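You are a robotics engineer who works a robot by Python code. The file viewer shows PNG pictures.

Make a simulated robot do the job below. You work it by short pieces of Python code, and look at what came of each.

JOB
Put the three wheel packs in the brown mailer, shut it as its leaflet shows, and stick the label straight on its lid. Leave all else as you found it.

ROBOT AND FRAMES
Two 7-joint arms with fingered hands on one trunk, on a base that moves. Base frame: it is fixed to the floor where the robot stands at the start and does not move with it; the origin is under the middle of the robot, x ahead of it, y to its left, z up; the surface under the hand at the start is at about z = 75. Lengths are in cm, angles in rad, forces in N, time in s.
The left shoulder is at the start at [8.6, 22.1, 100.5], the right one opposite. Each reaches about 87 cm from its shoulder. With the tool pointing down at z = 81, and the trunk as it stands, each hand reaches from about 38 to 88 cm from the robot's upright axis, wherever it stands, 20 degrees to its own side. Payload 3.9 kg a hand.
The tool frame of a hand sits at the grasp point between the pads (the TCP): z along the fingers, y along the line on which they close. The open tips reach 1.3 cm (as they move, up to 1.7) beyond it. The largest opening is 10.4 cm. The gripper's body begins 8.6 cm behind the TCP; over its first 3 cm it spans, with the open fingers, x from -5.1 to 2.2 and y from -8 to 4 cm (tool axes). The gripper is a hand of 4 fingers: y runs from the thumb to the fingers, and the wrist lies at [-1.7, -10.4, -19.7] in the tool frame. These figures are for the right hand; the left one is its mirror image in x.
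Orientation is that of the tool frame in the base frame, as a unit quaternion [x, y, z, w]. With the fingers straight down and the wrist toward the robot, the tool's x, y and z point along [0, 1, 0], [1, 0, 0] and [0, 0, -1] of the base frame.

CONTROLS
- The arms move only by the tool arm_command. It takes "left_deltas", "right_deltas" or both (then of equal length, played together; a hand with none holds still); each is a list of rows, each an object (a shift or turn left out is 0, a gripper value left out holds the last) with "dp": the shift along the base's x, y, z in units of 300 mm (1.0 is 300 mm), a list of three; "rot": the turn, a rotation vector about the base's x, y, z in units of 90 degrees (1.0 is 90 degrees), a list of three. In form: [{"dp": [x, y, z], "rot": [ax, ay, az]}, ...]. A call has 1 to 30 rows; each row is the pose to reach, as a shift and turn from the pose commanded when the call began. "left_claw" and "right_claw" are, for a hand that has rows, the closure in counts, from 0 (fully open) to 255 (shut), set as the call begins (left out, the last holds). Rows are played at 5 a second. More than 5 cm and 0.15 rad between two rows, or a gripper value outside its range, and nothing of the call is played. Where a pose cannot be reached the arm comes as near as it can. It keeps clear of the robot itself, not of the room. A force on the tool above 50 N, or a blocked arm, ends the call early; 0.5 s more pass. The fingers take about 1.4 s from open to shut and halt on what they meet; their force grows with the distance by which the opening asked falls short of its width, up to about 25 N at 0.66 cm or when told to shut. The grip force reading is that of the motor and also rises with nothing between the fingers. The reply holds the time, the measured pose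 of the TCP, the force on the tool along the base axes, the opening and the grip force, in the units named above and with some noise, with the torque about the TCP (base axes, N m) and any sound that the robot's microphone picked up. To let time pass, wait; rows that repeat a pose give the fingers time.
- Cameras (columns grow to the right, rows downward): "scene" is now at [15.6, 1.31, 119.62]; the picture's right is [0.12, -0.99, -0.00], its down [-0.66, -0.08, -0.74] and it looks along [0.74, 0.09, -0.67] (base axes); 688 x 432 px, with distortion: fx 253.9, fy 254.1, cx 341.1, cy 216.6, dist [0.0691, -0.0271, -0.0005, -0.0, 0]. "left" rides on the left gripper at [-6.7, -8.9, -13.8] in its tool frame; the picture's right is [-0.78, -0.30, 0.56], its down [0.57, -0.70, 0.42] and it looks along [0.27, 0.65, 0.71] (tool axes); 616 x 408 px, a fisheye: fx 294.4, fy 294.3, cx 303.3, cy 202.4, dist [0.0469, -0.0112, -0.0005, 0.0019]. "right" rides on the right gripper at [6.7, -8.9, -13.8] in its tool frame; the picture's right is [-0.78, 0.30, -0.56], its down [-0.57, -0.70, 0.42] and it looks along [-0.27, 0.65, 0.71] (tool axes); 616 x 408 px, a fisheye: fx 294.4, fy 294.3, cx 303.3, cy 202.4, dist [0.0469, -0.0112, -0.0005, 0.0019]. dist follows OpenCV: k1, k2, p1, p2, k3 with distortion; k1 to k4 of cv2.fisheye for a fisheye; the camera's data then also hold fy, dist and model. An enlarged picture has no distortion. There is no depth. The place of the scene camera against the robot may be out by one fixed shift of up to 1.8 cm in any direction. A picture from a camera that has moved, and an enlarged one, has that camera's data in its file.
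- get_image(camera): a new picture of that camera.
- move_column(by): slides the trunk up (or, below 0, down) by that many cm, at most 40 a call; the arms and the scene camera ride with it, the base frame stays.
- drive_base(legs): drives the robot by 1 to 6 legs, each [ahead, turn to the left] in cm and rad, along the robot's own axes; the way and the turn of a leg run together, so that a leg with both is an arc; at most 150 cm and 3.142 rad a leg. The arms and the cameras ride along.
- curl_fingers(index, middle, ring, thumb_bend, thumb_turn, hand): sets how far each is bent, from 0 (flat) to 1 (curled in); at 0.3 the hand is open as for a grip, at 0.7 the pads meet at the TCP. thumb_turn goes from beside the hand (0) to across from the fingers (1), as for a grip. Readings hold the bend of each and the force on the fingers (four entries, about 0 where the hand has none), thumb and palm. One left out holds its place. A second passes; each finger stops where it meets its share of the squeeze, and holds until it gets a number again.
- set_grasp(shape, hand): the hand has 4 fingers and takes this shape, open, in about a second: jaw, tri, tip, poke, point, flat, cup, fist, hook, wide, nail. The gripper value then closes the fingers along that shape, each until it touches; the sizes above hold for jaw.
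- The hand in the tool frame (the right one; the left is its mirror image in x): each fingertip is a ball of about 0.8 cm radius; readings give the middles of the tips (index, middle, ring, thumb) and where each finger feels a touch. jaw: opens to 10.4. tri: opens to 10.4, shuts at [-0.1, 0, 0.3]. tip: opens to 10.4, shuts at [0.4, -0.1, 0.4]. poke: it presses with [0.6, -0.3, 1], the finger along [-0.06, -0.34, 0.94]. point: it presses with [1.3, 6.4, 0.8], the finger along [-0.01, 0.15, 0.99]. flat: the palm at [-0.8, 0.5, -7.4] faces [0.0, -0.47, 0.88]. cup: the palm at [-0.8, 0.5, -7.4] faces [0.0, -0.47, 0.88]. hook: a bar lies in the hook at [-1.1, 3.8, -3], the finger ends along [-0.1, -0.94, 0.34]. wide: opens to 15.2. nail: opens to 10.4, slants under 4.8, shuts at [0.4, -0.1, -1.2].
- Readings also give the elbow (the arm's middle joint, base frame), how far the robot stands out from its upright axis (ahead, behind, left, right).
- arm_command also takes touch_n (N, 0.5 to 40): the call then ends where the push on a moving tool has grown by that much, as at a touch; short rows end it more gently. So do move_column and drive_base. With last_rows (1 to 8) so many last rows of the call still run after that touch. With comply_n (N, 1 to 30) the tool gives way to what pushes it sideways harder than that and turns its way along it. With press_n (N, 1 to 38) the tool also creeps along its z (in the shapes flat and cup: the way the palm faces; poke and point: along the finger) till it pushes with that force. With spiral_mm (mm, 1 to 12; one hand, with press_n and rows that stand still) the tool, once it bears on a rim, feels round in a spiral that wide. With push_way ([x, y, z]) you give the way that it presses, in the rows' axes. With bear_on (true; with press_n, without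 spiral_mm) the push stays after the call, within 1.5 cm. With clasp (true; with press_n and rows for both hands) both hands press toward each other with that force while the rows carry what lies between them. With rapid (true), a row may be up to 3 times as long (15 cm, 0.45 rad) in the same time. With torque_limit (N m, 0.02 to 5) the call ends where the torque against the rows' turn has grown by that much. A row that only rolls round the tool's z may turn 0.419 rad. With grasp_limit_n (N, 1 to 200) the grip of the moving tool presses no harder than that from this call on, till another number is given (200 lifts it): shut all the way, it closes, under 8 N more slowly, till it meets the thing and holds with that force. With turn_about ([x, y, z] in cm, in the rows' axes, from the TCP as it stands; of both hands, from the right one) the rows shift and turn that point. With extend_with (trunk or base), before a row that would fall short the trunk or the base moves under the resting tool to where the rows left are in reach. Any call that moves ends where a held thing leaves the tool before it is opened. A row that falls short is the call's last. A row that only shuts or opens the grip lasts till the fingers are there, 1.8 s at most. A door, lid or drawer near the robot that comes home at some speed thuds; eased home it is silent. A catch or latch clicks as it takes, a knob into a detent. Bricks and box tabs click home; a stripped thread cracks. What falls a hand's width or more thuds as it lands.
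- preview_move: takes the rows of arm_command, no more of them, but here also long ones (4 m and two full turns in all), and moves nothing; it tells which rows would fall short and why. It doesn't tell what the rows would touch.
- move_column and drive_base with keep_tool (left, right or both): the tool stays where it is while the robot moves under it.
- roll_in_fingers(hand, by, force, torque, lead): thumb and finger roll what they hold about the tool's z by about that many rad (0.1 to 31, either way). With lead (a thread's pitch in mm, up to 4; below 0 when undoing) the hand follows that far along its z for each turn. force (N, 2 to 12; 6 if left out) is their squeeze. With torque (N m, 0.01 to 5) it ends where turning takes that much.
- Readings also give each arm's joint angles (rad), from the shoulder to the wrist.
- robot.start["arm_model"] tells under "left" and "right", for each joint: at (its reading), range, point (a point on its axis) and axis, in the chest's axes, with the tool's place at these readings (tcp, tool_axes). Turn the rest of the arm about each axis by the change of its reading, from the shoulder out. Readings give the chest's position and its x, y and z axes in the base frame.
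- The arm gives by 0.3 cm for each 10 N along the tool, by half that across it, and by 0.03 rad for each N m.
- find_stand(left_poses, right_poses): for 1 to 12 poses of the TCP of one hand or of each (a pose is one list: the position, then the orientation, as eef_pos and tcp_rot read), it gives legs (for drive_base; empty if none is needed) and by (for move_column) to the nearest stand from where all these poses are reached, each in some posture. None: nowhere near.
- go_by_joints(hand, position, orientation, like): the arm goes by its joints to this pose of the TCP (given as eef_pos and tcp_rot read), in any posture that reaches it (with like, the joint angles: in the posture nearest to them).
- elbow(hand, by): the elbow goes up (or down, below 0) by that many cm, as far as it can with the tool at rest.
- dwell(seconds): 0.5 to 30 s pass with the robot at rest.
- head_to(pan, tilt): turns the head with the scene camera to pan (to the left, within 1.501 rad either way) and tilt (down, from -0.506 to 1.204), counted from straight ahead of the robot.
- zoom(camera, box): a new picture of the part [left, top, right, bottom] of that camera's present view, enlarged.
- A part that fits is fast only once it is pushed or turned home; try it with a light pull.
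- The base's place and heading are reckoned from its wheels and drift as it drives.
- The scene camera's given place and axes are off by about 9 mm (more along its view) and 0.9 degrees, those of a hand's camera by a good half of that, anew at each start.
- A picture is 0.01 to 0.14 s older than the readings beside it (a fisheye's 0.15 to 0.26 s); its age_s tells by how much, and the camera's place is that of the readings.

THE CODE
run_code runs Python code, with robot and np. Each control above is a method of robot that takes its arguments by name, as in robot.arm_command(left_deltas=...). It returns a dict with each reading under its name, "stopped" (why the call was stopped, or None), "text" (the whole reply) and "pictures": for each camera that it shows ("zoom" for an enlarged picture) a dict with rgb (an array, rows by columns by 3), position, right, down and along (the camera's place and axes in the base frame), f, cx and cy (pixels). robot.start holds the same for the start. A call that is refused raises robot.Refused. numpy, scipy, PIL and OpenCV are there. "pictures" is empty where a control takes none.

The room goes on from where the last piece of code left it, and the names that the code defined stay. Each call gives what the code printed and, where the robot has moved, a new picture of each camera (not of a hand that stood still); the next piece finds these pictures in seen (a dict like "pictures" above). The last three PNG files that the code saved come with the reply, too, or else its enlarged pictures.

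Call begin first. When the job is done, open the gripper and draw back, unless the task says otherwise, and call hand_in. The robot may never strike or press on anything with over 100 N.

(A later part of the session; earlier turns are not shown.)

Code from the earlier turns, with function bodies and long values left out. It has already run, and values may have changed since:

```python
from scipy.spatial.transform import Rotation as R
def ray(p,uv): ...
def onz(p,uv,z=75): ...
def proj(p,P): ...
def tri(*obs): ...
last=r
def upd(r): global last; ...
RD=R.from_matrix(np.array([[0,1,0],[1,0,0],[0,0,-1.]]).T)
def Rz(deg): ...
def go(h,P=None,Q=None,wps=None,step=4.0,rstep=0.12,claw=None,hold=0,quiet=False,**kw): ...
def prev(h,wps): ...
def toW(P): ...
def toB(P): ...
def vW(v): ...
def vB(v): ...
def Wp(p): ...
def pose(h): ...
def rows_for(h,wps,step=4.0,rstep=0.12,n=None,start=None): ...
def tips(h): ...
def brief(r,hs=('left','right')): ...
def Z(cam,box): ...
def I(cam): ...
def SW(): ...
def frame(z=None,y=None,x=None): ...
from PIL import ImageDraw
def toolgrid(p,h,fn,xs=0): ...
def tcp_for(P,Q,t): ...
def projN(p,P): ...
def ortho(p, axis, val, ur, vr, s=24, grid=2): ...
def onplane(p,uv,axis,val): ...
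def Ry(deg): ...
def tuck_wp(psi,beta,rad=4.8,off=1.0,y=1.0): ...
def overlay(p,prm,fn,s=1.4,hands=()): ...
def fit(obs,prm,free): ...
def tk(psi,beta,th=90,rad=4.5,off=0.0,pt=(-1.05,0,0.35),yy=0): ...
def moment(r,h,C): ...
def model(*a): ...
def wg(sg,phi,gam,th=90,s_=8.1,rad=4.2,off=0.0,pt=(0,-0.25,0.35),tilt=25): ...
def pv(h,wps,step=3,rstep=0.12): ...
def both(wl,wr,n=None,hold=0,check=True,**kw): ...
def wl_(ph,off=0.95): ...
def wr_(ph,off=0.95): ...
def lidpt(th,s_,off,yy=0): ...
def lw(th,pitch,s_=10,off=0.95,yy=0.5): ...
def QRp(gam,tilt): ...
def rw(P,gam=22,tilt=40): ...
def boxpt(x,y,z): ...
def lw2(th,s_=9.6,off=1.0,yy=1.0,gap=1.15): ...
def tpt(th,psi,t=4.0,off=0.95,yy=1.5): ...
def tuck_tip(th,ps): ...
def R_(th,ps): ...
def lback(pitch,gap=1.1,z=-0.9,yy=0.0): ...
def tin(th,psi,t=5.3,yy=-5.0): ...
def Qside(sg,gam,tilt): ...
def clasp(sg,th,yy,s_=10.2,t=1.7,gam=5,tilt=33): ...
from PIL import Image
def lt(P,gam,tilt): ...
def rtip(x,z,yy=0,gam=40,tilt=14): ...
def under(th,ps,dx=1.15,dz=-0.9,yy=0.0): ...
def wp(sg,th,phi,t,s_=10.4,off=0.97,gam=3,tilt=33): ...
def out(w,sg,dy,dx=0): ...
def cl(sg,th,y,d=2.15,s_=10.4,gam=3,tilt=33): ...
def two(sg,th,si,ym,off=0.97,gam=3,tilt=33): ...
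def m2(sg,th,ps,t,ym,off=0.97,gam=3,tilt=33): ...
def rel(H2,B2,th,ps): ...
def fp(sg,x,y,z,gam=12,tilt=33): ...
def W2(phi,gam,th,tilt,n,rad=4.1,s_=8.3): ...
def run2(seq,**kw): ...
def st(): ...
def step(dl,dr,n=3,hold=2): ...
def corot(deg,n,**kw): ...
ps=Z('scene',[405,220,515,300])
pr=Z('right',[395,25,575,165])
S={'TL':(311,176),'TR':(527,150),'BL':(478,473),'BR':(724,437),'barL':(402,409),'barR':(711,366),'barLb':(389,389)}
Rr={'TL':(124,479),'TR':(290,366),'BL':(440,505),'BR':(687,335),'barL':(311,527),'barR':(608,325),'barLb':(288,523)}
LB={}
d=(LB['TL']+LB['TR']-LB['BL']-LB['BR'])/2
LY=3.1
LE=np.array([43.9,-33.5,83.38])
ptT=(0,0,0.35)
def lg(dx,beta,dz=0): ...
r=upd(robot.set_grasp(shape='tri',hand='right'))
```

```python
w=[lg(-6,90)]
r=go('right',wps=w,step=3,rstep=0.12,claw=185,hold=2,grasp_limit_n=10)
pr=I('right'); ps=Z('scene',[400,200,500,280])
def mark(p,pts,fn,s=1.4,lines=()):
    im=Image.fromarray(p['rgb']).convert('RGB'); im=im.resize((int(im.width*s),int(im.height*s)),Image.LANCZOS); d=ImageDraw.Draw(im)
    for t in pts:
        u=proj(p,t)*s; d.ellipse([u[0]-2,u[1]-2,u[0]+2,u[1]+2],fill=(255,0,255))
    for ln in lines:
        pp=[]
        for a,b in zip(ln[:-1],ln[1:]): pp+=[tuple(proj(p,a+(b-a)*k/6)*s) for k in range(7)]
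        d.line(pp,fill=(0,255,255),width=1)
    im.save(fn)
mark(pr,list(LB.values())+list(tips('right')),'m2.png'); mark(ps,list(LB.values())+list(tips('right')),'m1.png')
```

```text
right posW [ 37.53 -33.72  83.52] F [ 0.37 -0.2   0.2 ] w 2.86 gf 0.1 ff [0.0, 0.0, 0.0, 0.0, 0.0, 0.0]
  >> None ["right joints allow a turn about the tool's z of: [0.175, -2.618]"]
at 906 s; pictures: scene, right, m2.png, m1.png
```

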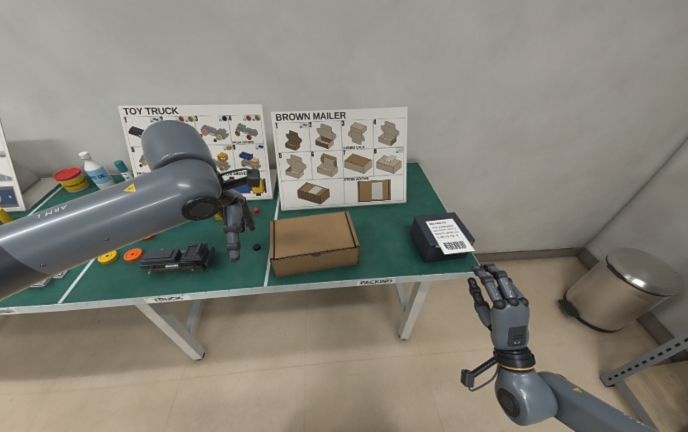

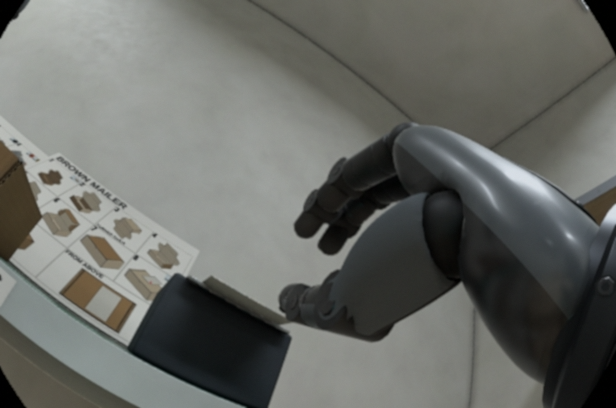

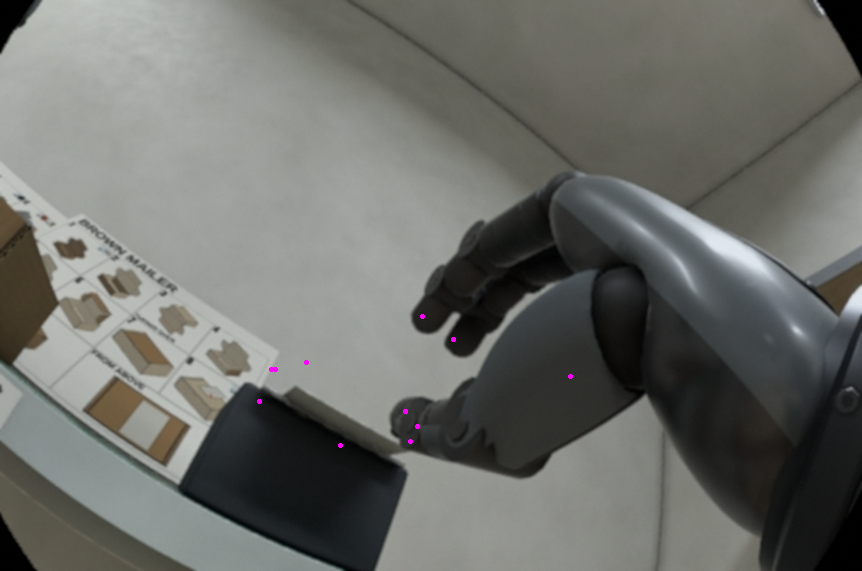

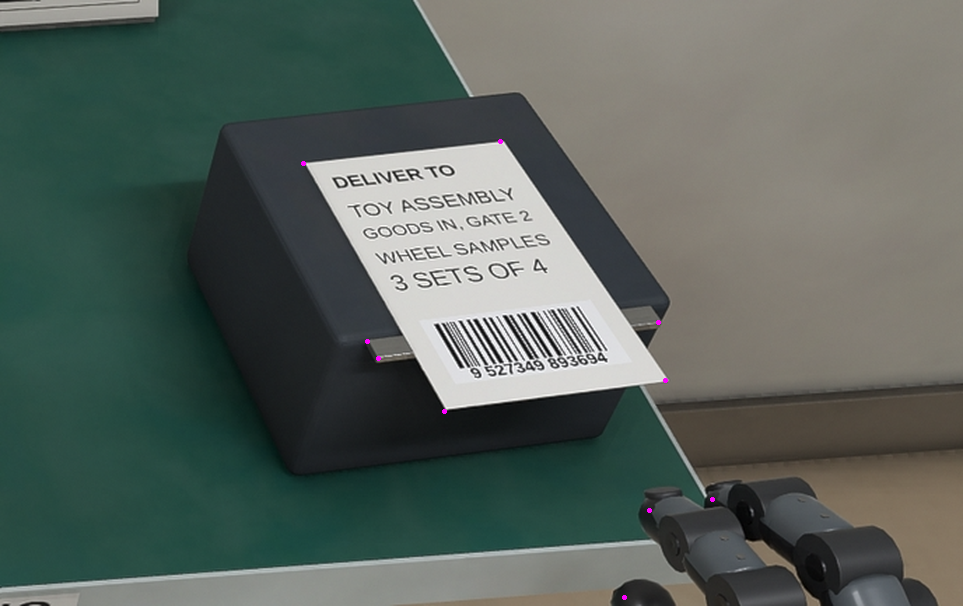

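```python
pz=Z('right',[120,240,320,408])
mark(pz,[LB['BL'],LB['barL'],LB['barLb']]+list(tips('right')),'m2.png',lines=[[np.array([43.9,y,75.]) for y in (-22,-26,-30,-34,-38)]])
X,e=tri((ps,np.array((446,409))/1.4),(pr,np.array((297,386))/1.4)); print('BL',X,e)
print(pr['position'],ps['position'],pose('right'))
```

```text
BL [ 44.51 -30.27  82.34] [0.21, 0.21]
[ 23.3  -27.74  74.53] [  7.69  -1.42 131.59] (array([ 37.53, -33.72,  83.52]), Rotation.from_matrix(array([[-0.05, -0.  ,  1.  ],
                            [ 1.  , -0.  ,  0.05],
                            [ 0.  ,  1.  ,  0.  ]])))
at 908 s; pictures: m2.png
```

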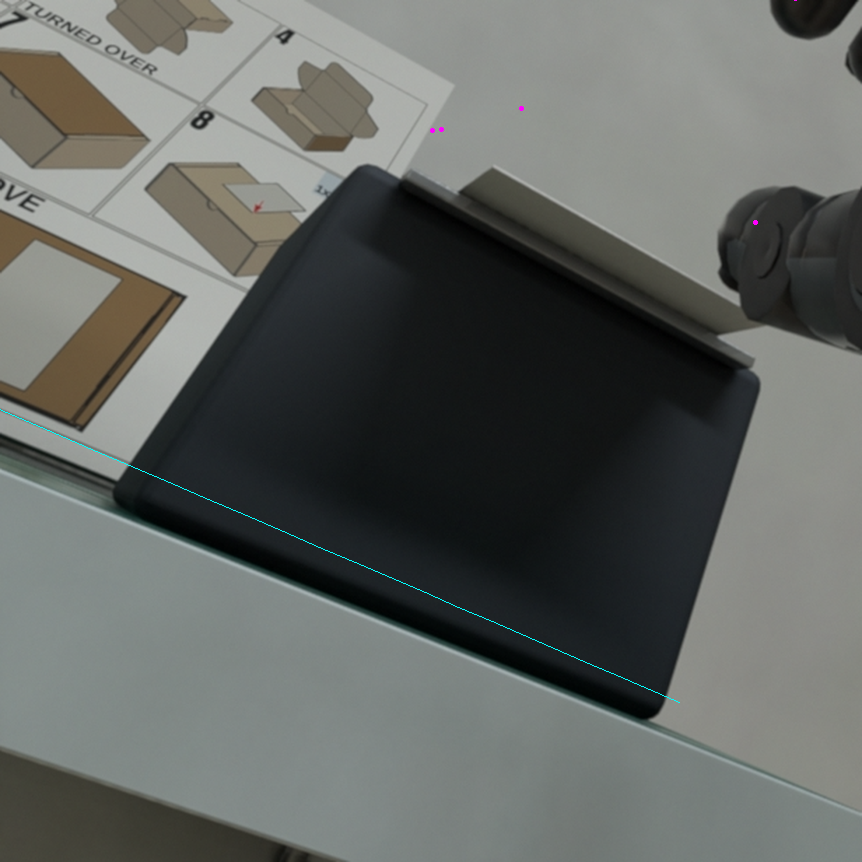

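```python
LE=np.array([44.1,-33.7,82.9])
r=go('right',wps=[(*lg(-3,90),3)],claw=160,hold=2,quiet=True)
r=go('right',wps=[(*lg(0.9,90),6)],hold=1,touch_n=3)
pz=Z('right',[230,180,400,350]); mark(pz,list(tips('right')),'m2.png')
ps=Z('scene',[400,200,500,280]); mark(ps,list(tips('right')),'m1.png')
print(np.round(tips('right'),2))
```

```text
right posW [ 44.8  -33.59  83.06] F [ 1.19 -0.47 -0.3 ] w 3.73 gf 0.1 ff [0.0, 0.0, 0.0, 0.1, 0.0, 0.0]
  >> None ["right joints allow a turn about the tool's z of: [0.0, -3.316]"]
[[ 45.16 -32.74  85.82]
 [ 45.35 -34.64  85.78]
 [ 39.59 -36.91  82.35]
 [ 45.03 -33.54  80.21]]
at 914 s; pictures: scene, right, m2.png, m1.png
```

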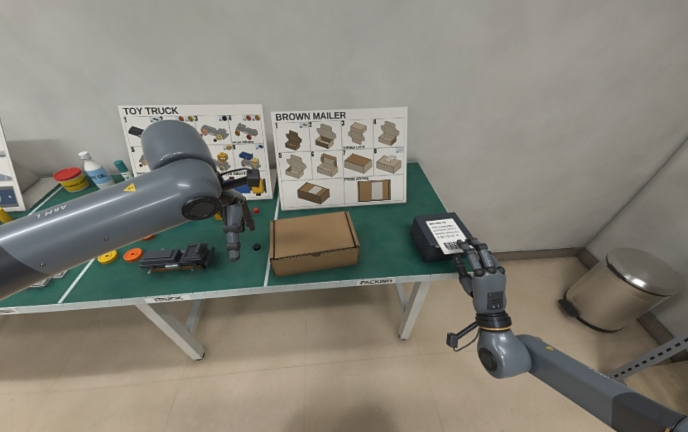

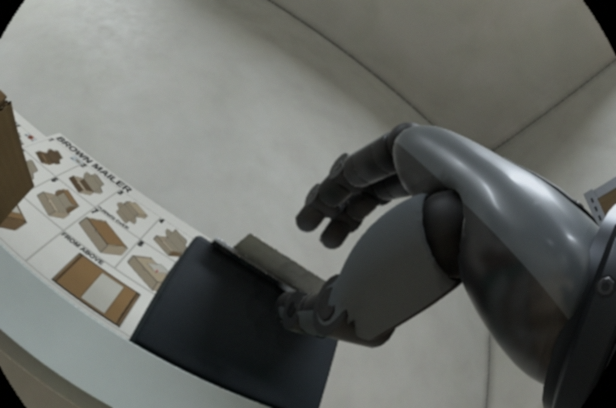

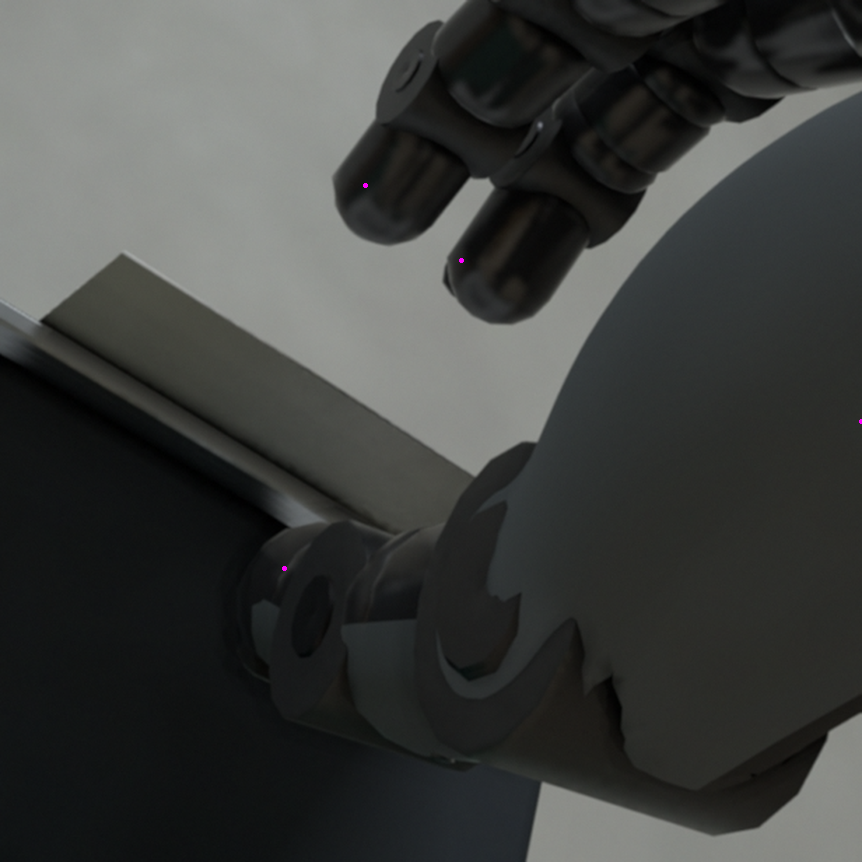

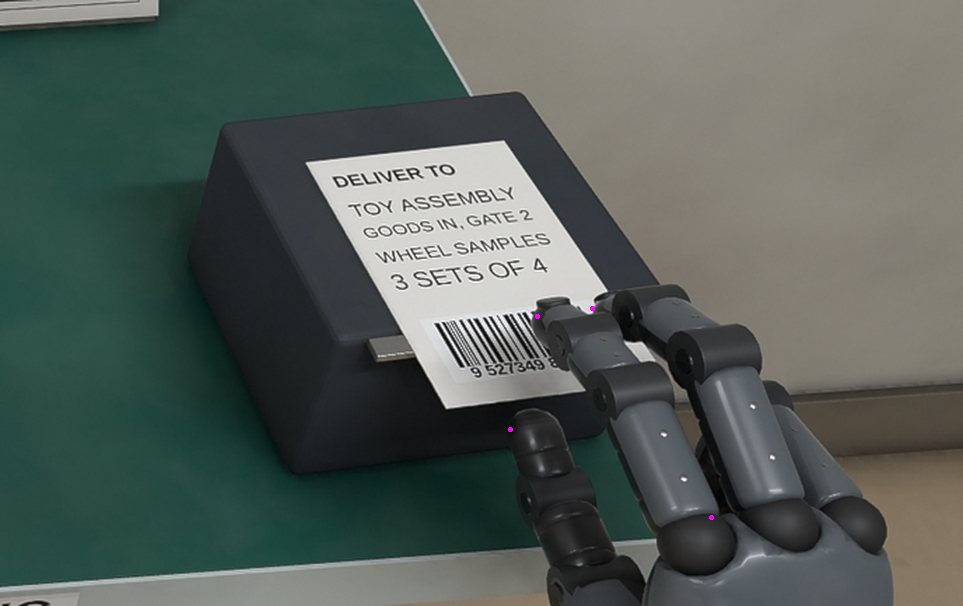

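```python
os_=np.array([21,2]); or_=np.array([24,11])
X,e=tri((ps,(np.array((446,409))-os_)/1.4),(pz,(np.array((123,252))-or_)/1.4)); print('BL',X,e)
for k,uv in {'BL':(446,409),'BR':(666,380),'TL':(305,163),'TR':(503,141),'barL':(380,360)}.items(): print(k,onz(ps,(np.array(uv)-os_)/1.4,X[2]).round(2))
print('bar/label',onz(pz,(np.array((42,320))-or_)/1.4,X[2]).round(2), 'edge',onz(pz,(np.array((470,476))-or_)/1.4,X[2]).round(2))
```

```text
BL [ 44.58 -29.74  82.43] [0.06, 0.06]
BL [ 44.57 -29.79  82.43]
BR [ 45.   -37.41  82.43]
TL [ 56.12 -29.09  82.43]
TR [ 56.51 -36.77  82.43]
barL [ 46.77 -28.42  82.43]
bar/label [ 47.21 -29.52  82.43] edge [ 44.88 -35.1   82.43]
at 914 s; pictures: none, as the robot has not moved
```

```python
PR,QR=pose('right')
tgt=np.array([45.55,-33.55,82.7])
r=go('right',wps=[(tgt,QR,4)],hold=2,touch_n=3)
r=go('right',wps=[(None,None,1)],claw=255,hold=14,grasp_limit_n=8)
print(np.round(tips('right'),2))
pz=Z('right',[230,180,400,350]); mark(pz,list(tips('right')),'m2.png')
ps=Z('scene',[400,200,500,280]); mark(ps,list(tips('right')),'m1.png')
```

```text
right posW [ 45.39 -33.52  82.58] F [-0.07 -0.44  0.  ] w 3.73 gf 0.1 ff [0.1, 0.1, 0.1, 0.0, 0.0, 0.0]
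  >> None ["right joints allow a turn about the tool's z of: [0.0, -3.316]"]
right posW [ 45.42 -33.52  82.59] F [0.39 0.43 0.4 ] w 0.01 gf 8.0 ff [3.1, 4.2, 0.0, 0.0, 6.9, 0.1]
  >> None ["right joints allow a turn about the tool's z of: [0.0, -3.316]"]
[[ 45.72 -32.83  83.08]
 [ 45.9  -34.6   83.09]
 [ 39.15 -36.84  82.11]
 [ 45.76 -33.55  81.89]]
at 925 s; pictures: scene, right, m2.png, m1.png
```

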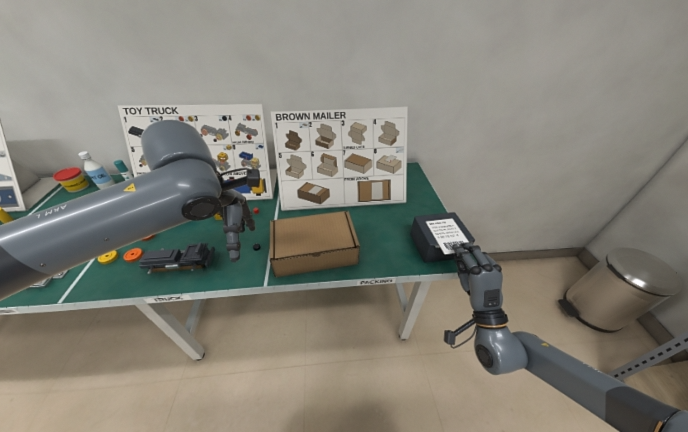

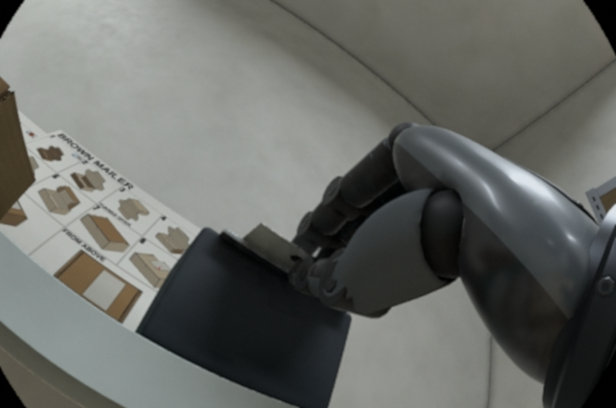

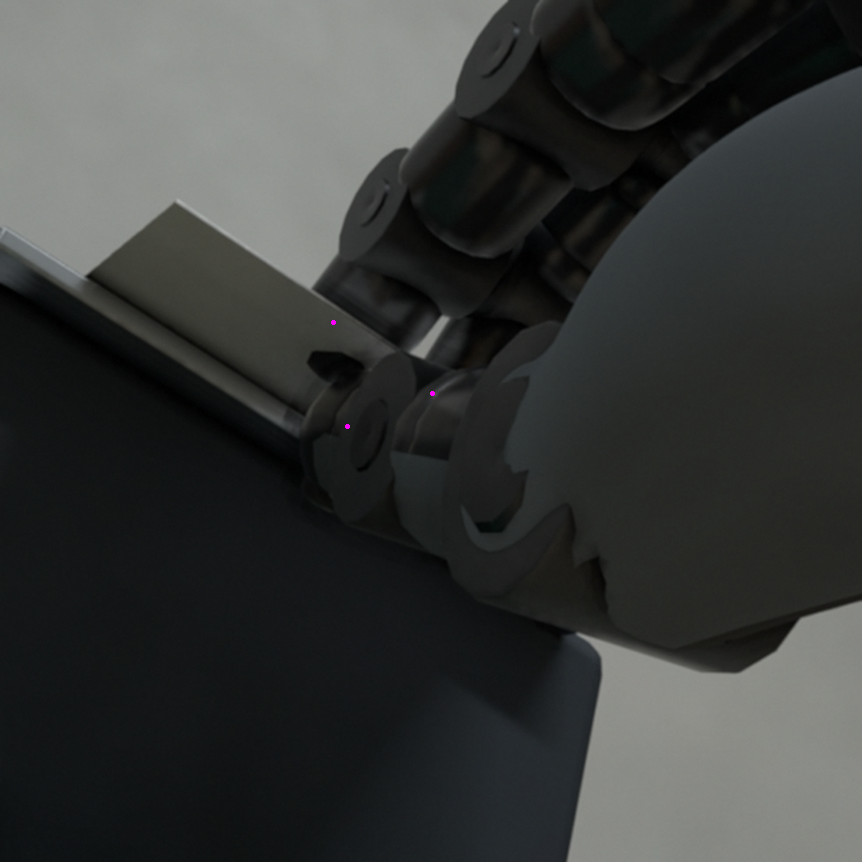

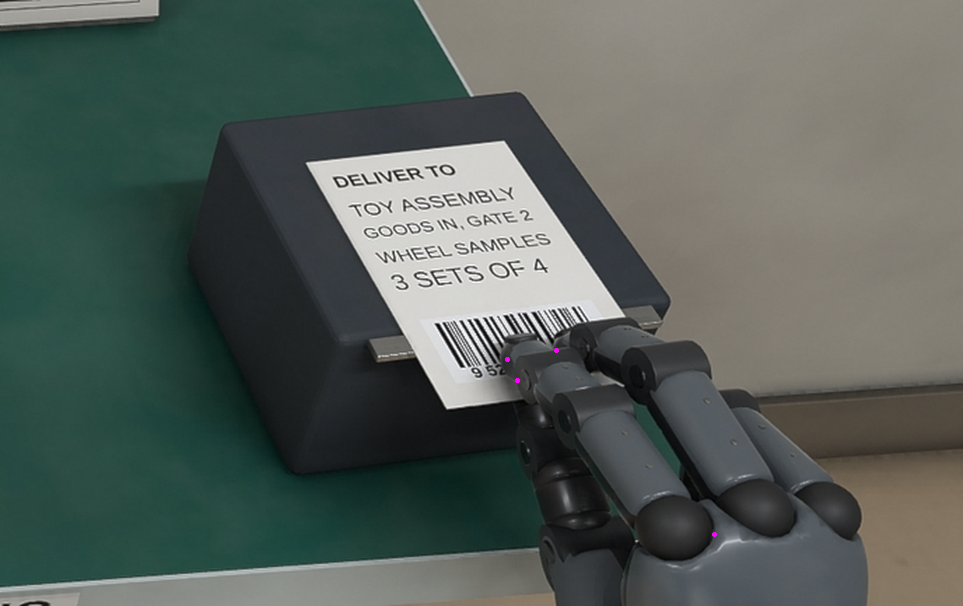

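```python
PR,QR=pose('right'); FE=np.array([56.3,-32.9,82.45])
ws=[]
for k in range(1,7):
    Rr=Rz(LY)*Ry(k*1.0)*Rz(-LY); ws.append((FE+Rr.apply(PR-FE)+[0,0,0.03*k],Rr*QR,1))
print(ws[-1][0])
r=go('right',wps=ws,hold=2,touch_n=5)
pz=Z('right',[200,180,400,380]); mark(pz,list(tips('right')),'m2.png')
ps=Z('scene',[400,200,500,280]); mark(ps,list(tips('right')),'m1.png')
```

```text
[ 45.49 -33.51  83.91]
right posW [ 45.6  -33.67  84.  ] F [-0.11 -0.66  0.1 ] w 0.01 gf 8.3 ff [3.8, 3.4, 0.0, 0.1, 7.2, 0.1]
  >> None ["right joints allow a turn about the tool's z of: [0.175, -2.269]"]
at 930 s; pictures: scene, right, m2.png, m1.png
```

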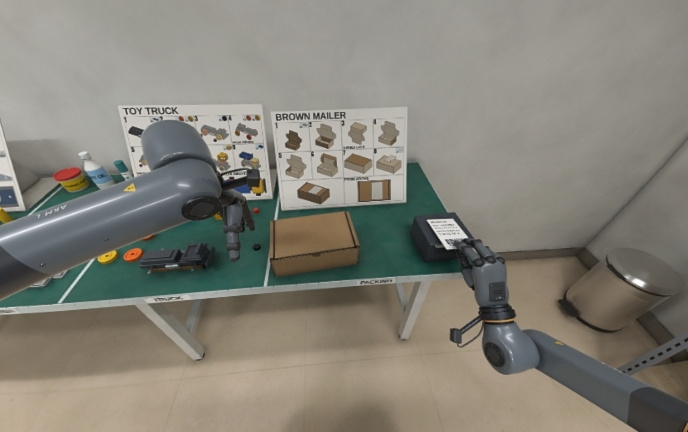

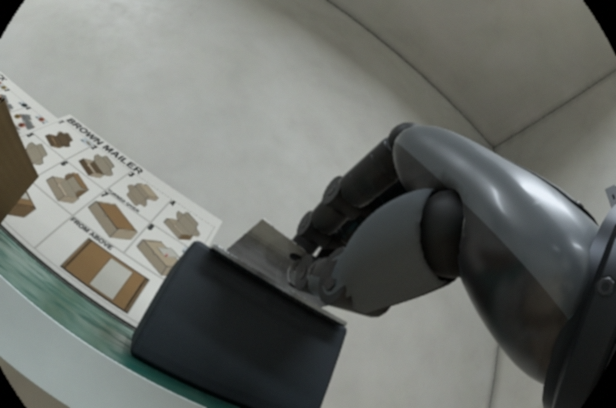

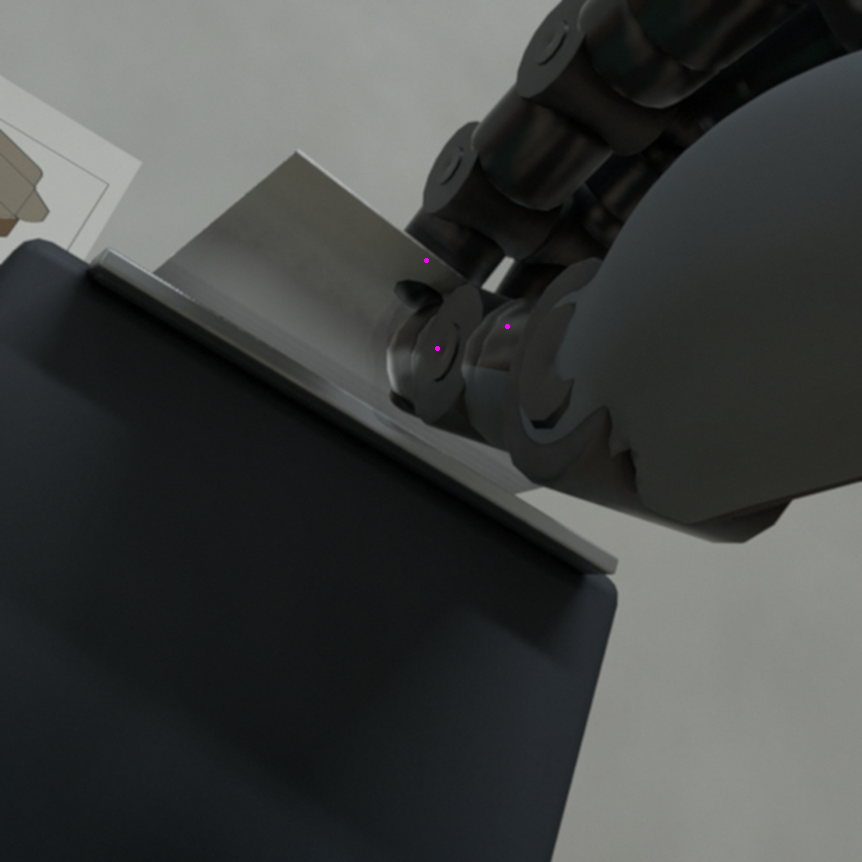

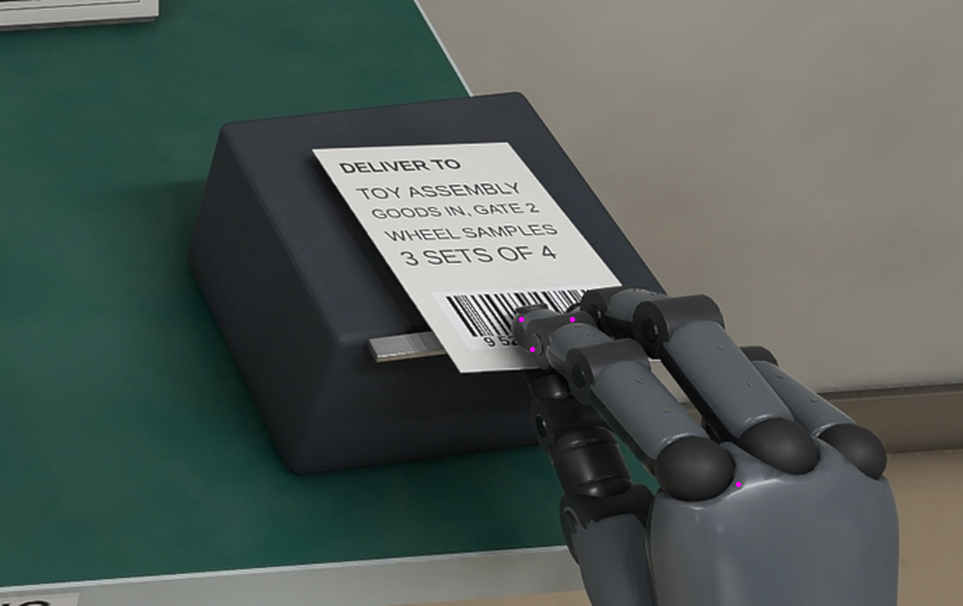

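```python
PR,QR=pose('right')
r=go('right',wps=[(PR+[0,0,5],QR,6)],hold=1,touch_n=4)
Q=Rz(4.6)*Ry(-86)*RD
w=[(np.array([48.5,-16,89.]),Q,7),(np.array([49.0,-0.3,88.]),Q,7)]
if pv('right',w): r=go('right',wps=w,hold=2)
pr=I('right'); pl=I('left'); ps=Z('scene',[260,190,380,295])
mark(ps,list(tips('right')),'m1.png'); mark(pl,list(tips('right')),'m3.png')
```

```text
right posW [ 45.66 -33.61  89.03] F [ 0.66 -0.11  0.3 ] w 0.01 gf 8.6 ff [4.0, 3.3, 0.1, 0.0, 7.1, 0.0]
  >> None ["right joints allow a turn about the tool's z of: [0.349, -2.269]"]
14 every row is in reach
right posW [48.88 -0.26 87.92] F [-0.7  -0.11 -0.2 ] w 0.01 gf 7.7 ff [4.0, 3.2, 0.0, 0.0, 7.4, 0.0]
  >> None ["right joints allow a turn about the tool's z of: [1.222, -5.236]"]
at 940 s; pictures: scene, right, m1.png, m3.png
```

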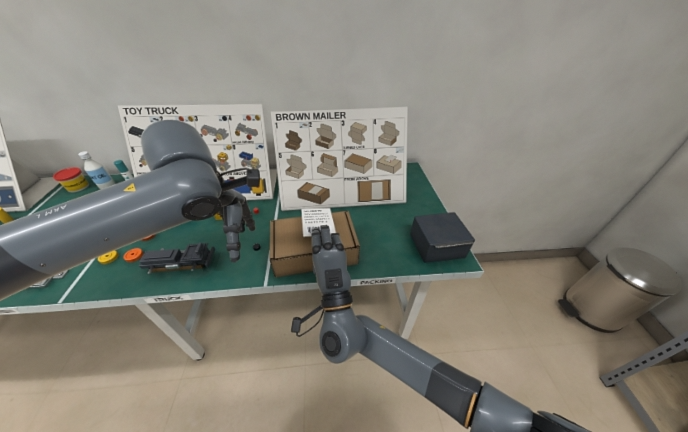

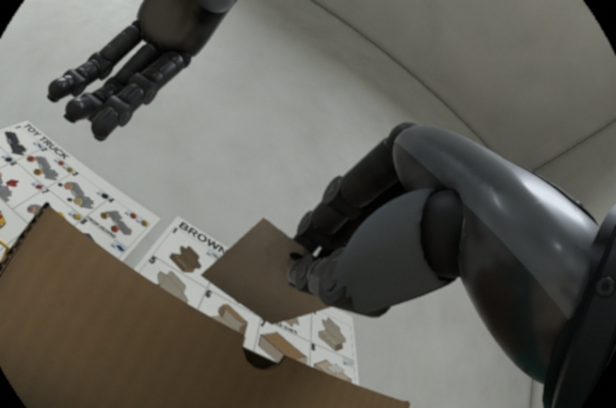

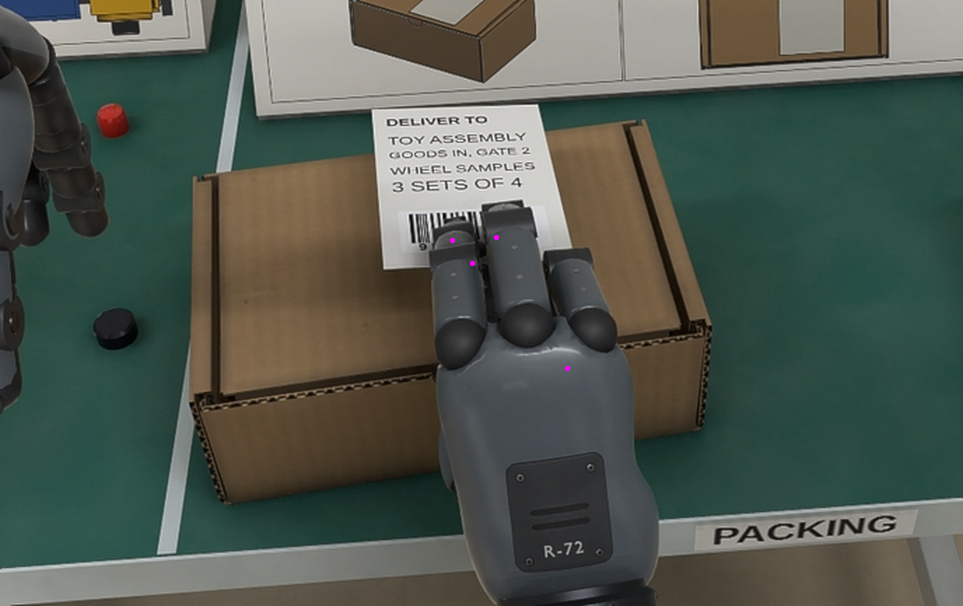

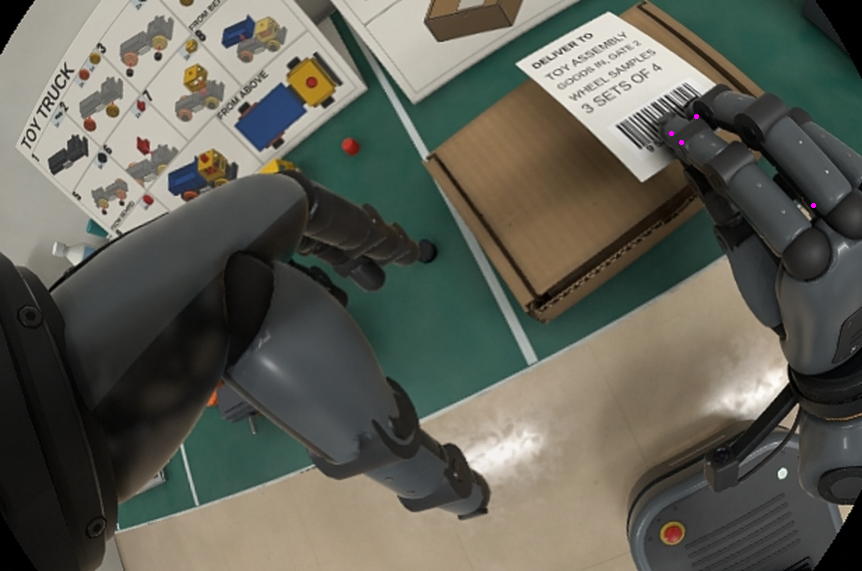

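```python
def big(p,fn): Image.fromarray(p['rgb']).resize((int(p['rgb'].shape[1]*1.4),int(p['rgb'].shape[0]*1.4)),Image.LANCZOS).save(fn)
zl=Z('left',[295,0,555,240]); big(zl,'a1.png')
zr=Z('right',[185,200,345,345]); big(zr,'a2.png')
big(ps,'a3.png')
```

```text
at 943 s; pictures: a1.png, a2.png, a3.png
```

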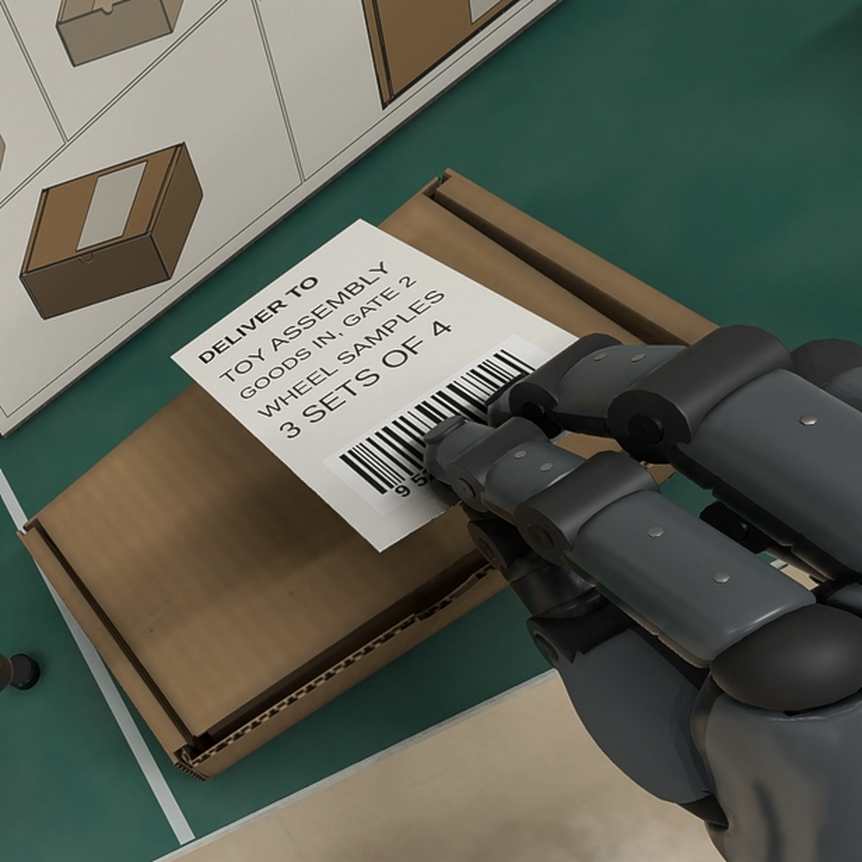

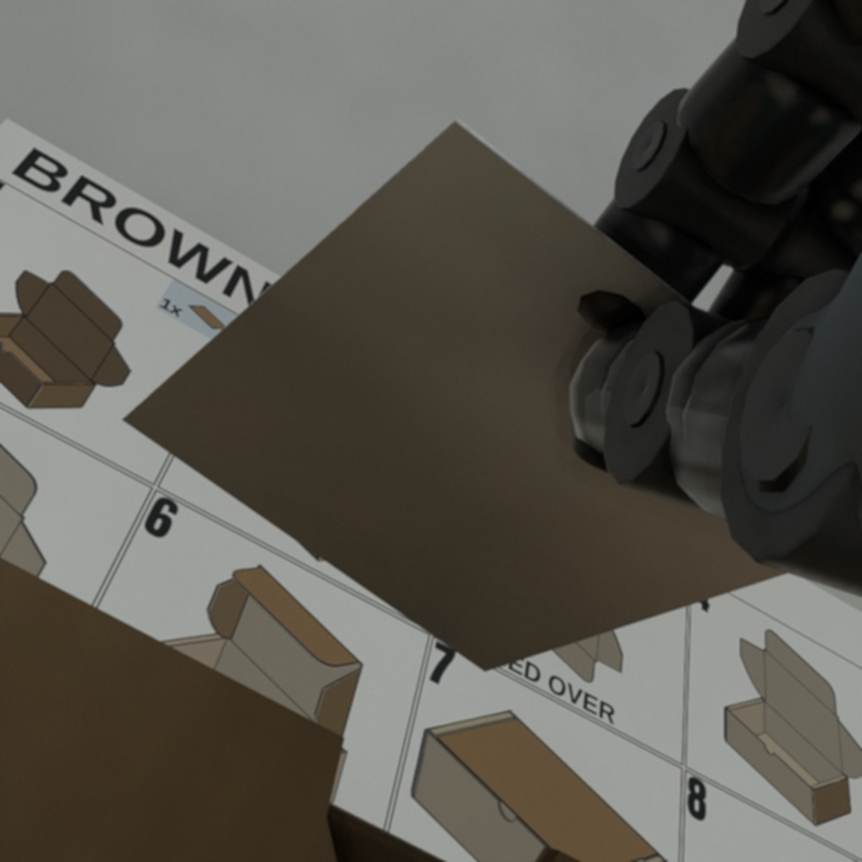

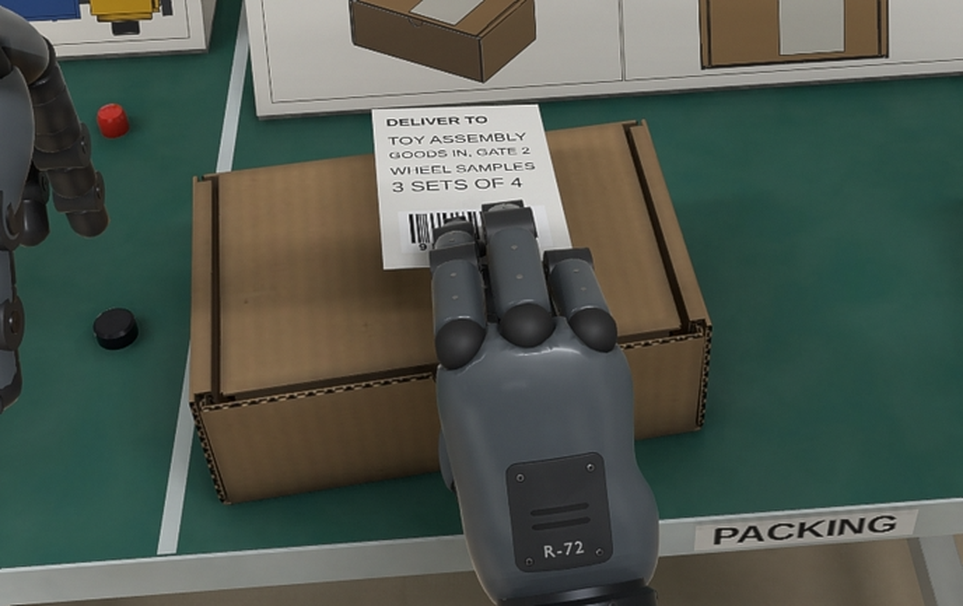

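```python
S={'TL':(372,110),'TR':(538,104),'BL':(384,269),'bRL':(192,178),'bRR':(645,120),'bFL':(192,398),'lidFL':(219,396),'lidRR':(623,126),'lidRL':(218,176)}
Lc={'TL':(170,357),'TR':(361,219),'BL':(380,553),'bRL':(16,533),'bRR':(447,168),'bFL':(174,762),'lidFL':(196,735),'lidRR':(420,191),'lidRL':(35,519)}
Rc={'TL':(124,418),'TR':(485,670),'BL':(456,121)}
PT={}
for k in S:
    X,e=tri((ps,np.array(S[k])/1.4),(zl,np.array(Lc[k])/1.4)); PT[k]=X; out_=[k,X,e]
    if k in Rc: out_+=[tri((ps,np.array(S[k])/1.4),(zr,(np.array(Rc[k])-[25,12])/1.4)),tri((zl,np.array(Lc[k])/1.4),(zr,(np.array(Rc[k])-[25,12])/1.4))]
    print(*out_)
def ang(a,b): d=a-b; return round(np.linalg.norm(d),2),round(np.degrees(np.arctan2(d[1],d[0])),2),round(np.degrees(np.arcsin(d[2]/np.linalg.norm(d))),2)
print('label long',ang(PT['TL'],PT['BL']),'short',ang(PT['TL'],PT['TR']))
print('box long',ang(PT['bRL'],PT['bRR']),'short',ang(PT['bRL'],PT['bFL']),'lid',ang(PT['lidRL'],PT['lidFL']),ang(PT['lidRL'],PT['lidRR']))
print(np.round(tips('right'),2))
```

```text
TL [59.3   3.94 87.1 ] [0.0, 0.0] (array([59.7 ,  4.27, 86.79]), [0.29, 0.29]) (array([59.5 ,  4.23, 86.84]), [0.34, 0.34])
TR [59.74 -3.67 86.35] [0.05, 0.05] (array([60.19, -3.52, 86.11]), [0.19, 0.19]) (array([59.88, -3.48, 86.15]), [0.25, 0.25])
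BL [48.01  3.18 88.51] [0.01, 0.01] (array([48.13,  3.34, 88.42]), [0.16, 0.16]) (array([48.05,  3.34, 88.44]), [0.17, 0.17])
bRL [60.4  12.9  82.66] [0.08, 0.08]
bRR [62.52 -9.13 82.47] [0.01, 0.01]
bFL [46.95 11.61 82.76] [0.01, 0.01]
lidFL [47.6  10.55 82.01] [0.16, 0.16]
lidRR [62.45 -8.03 82.33] [0.07, 0.07]
lidRL [60.51 11.75 82.56] [0.03, 0.03]
label long (np.float64(11.4), np.float64(3.85), np.float64(-7.1)) short (np.float64(7.66), np.float64(93.31), np.float64(5.62))
box long (np.float64(22.13), np.float64(95.5), np.float64(0.49)) short (np.float64(13.51), np.float64(5.48), np.float64(-0.42)) lid (np.float64(12.98), np.float64(5.31), np.float64(2.43)) (np.float64(19.88), np.float64(95.6), np.float64(0.66))
[[49.31  0.42 88.53]
 [49.43 -1.34 88.34]
 [42.74 -3.66 87.94]
 [49.17 -0.29 87.2 ]]
at 943 s; pictures: none, as the robot has not moved
```

```python
PR,QR=pose('right')
ex=PT['TL']-PT['BL']; ey=PT['TL']-PT['TR']; ex/=np.linalg.norm(ex); ey-=ex*(ex@ey); ey/=np.linalg.norm(ey)
QLb=R.from_matrix(np.array([ex,ey,np.cross(ex,ey)]).T); FEc=(PT['TL']+PT['TR'])/2
Qrel=QLb.inv()*QR; prel=QLb.inv().apply(PR-FEc)
BY=5.5; RE=np.array([61.48,1.86,82.45])
def lab(dx=-0.8,dy=-1.9,dz=0,pitch=17,yaw=0,roll=0):
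    Ql=Rz(BY+yaw)*Ry(pitch)*R.from_euler('x',roll,degrees=True); F=RE+Rz(BY).apply([dx,dy,dz]); return (F+Ql.apply(prel),Ql*Qrel)
P,Q=lab(dz=1.2); print(P,Q.apply([0,0,1]), P+Q.apply(last['right_fingertips'][3]))
if pv('right',[(P,Q)],step=1,rstep=0.04): r=go('right',wps=[(P,Q)],step=1,rstep=0.04,hold=2)
r=upd(robot.set_grasp(shape='point',hand='left')); tL=np.array(last['left_fingertips'][0])
QP=Rz(BY)*Ry(-18)*Rz(-90)*RD
def lp(dx,dy,dz,Q=None): Q=Q or QP; return (tcp_for(RE+Rz(BY).apply([dx,dy,dz]),Q,tL),Q)
w=[lp(-4,9,10),lp(-1.9,2.5,5.5)]
if pv('left',w+[lp(-1.9,-1.9,1.0)]): r=go('left',wps=w,step=3,hold=2)
pl=I('left'); big(pl,'a1.png'); ps=Z('scene',[260,190,380,295]); big(ps,'a3.png'); zr=Z('right',[185,200,385,380]); big(zr,'a2.png')
```

```text
[50.59 -0.79 86.63] [ 0.96  0.11 -0.24] [50.77 -0.89 85.87]
6 every row is in reach
right posW [50.55 -0.96 86.63] F [0.  0.  0.5] w 0.01 gf 8.3 ff [4.3, 3.2, 0.1, 0.0, 7.4, 0.0]
  >> None ["right joints allow a turn about the tool's z of: [1.222, -6.109]"]
20 every row is in reach
left posW [59.85 10.9  88.11] F [-0.08  0.6   0.2 ] w 9.58 gf 0.0 ff [0.0, 0.1, 0.0, 0.1, 0.0, 0.0]
  >> None ["left joints allow a turn about the tool's z of: [2.269, -4.014]"]
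at 953 s; pictures: scene, right, left, a1.png, a3.png, a2.png
```

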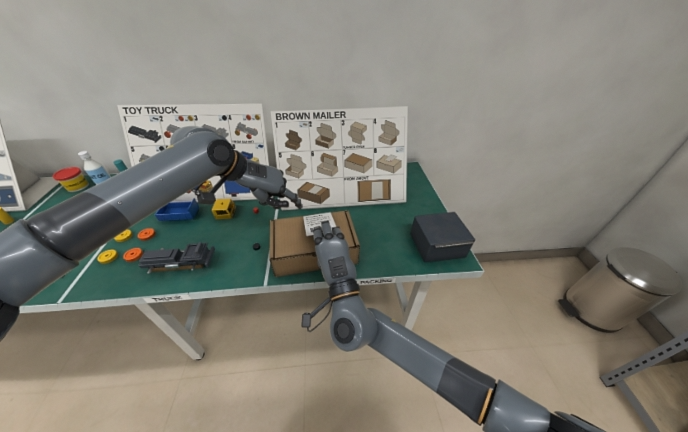

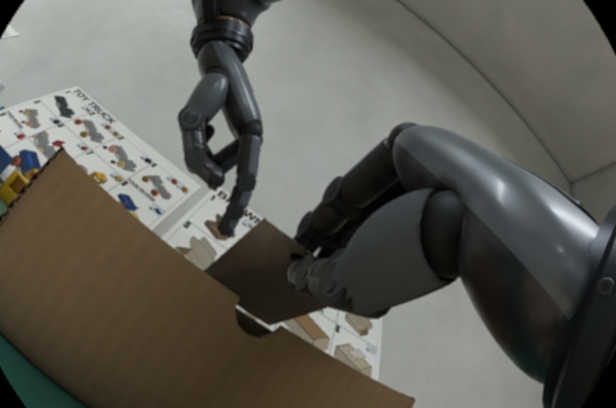

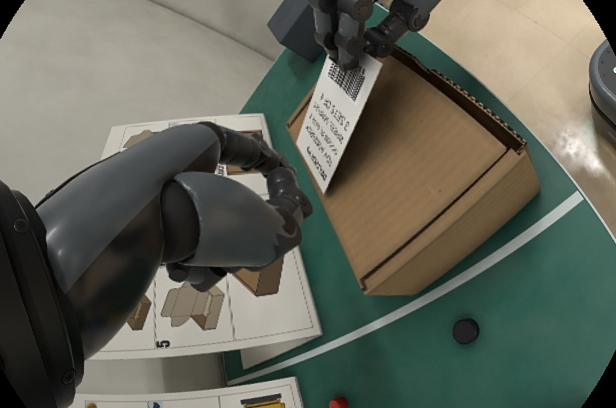

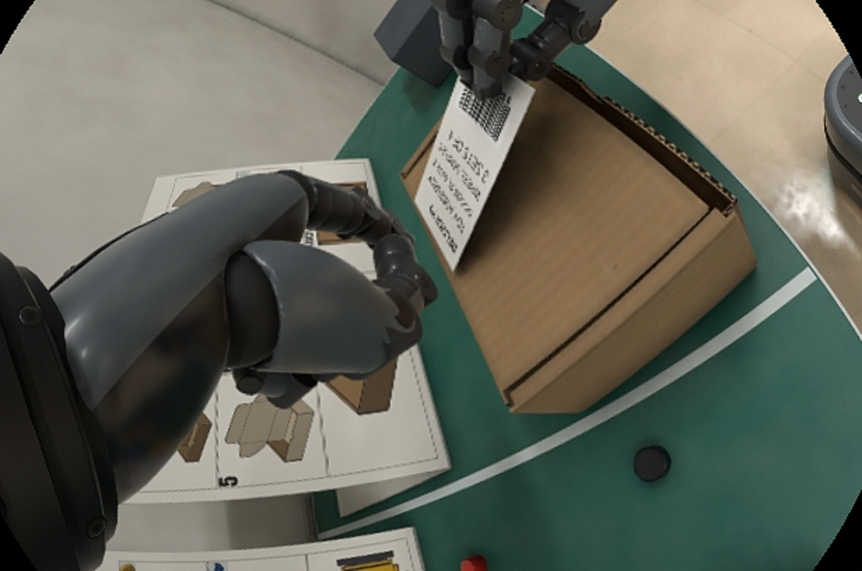

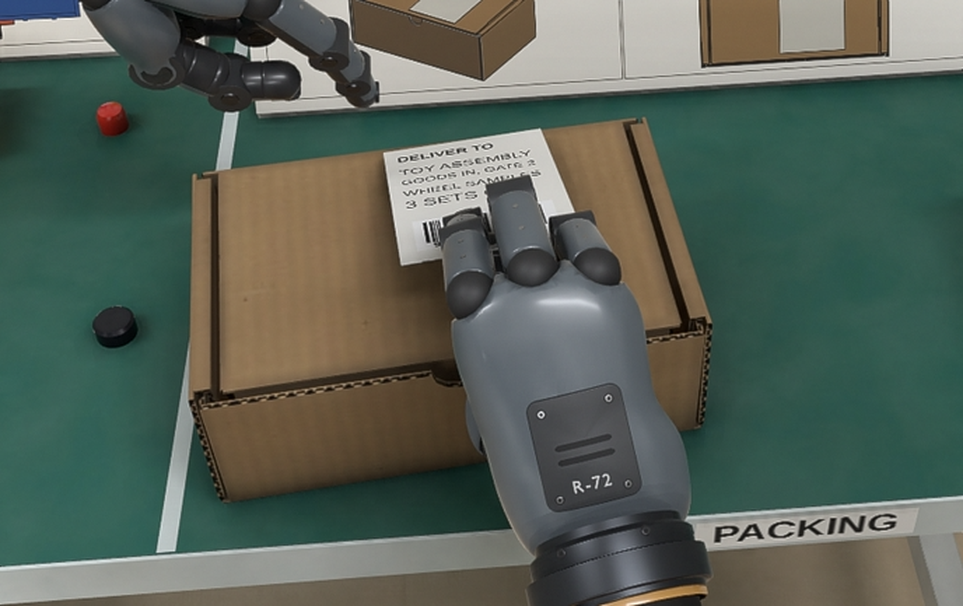

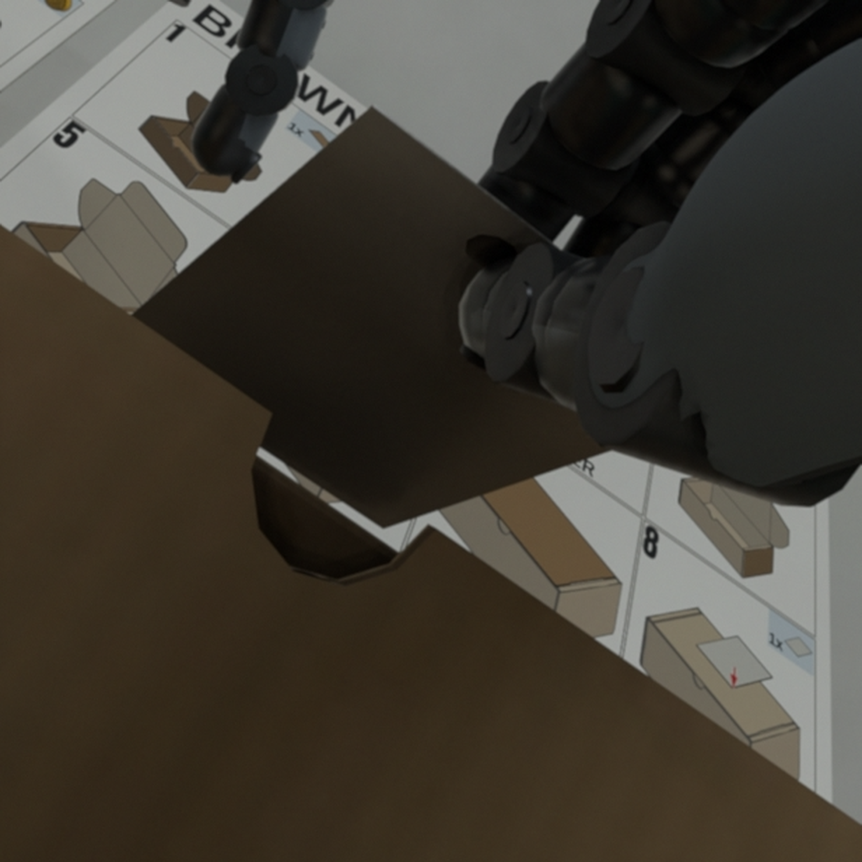

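```python
zl=Z('left',[275,30,545,300]); big(zl,'a1.png'); ps=Z('scene',[265,200,365,275]); big(ps,'a3.png')
```

```text
at 953 s; pictures: a1.png, a3.png
```

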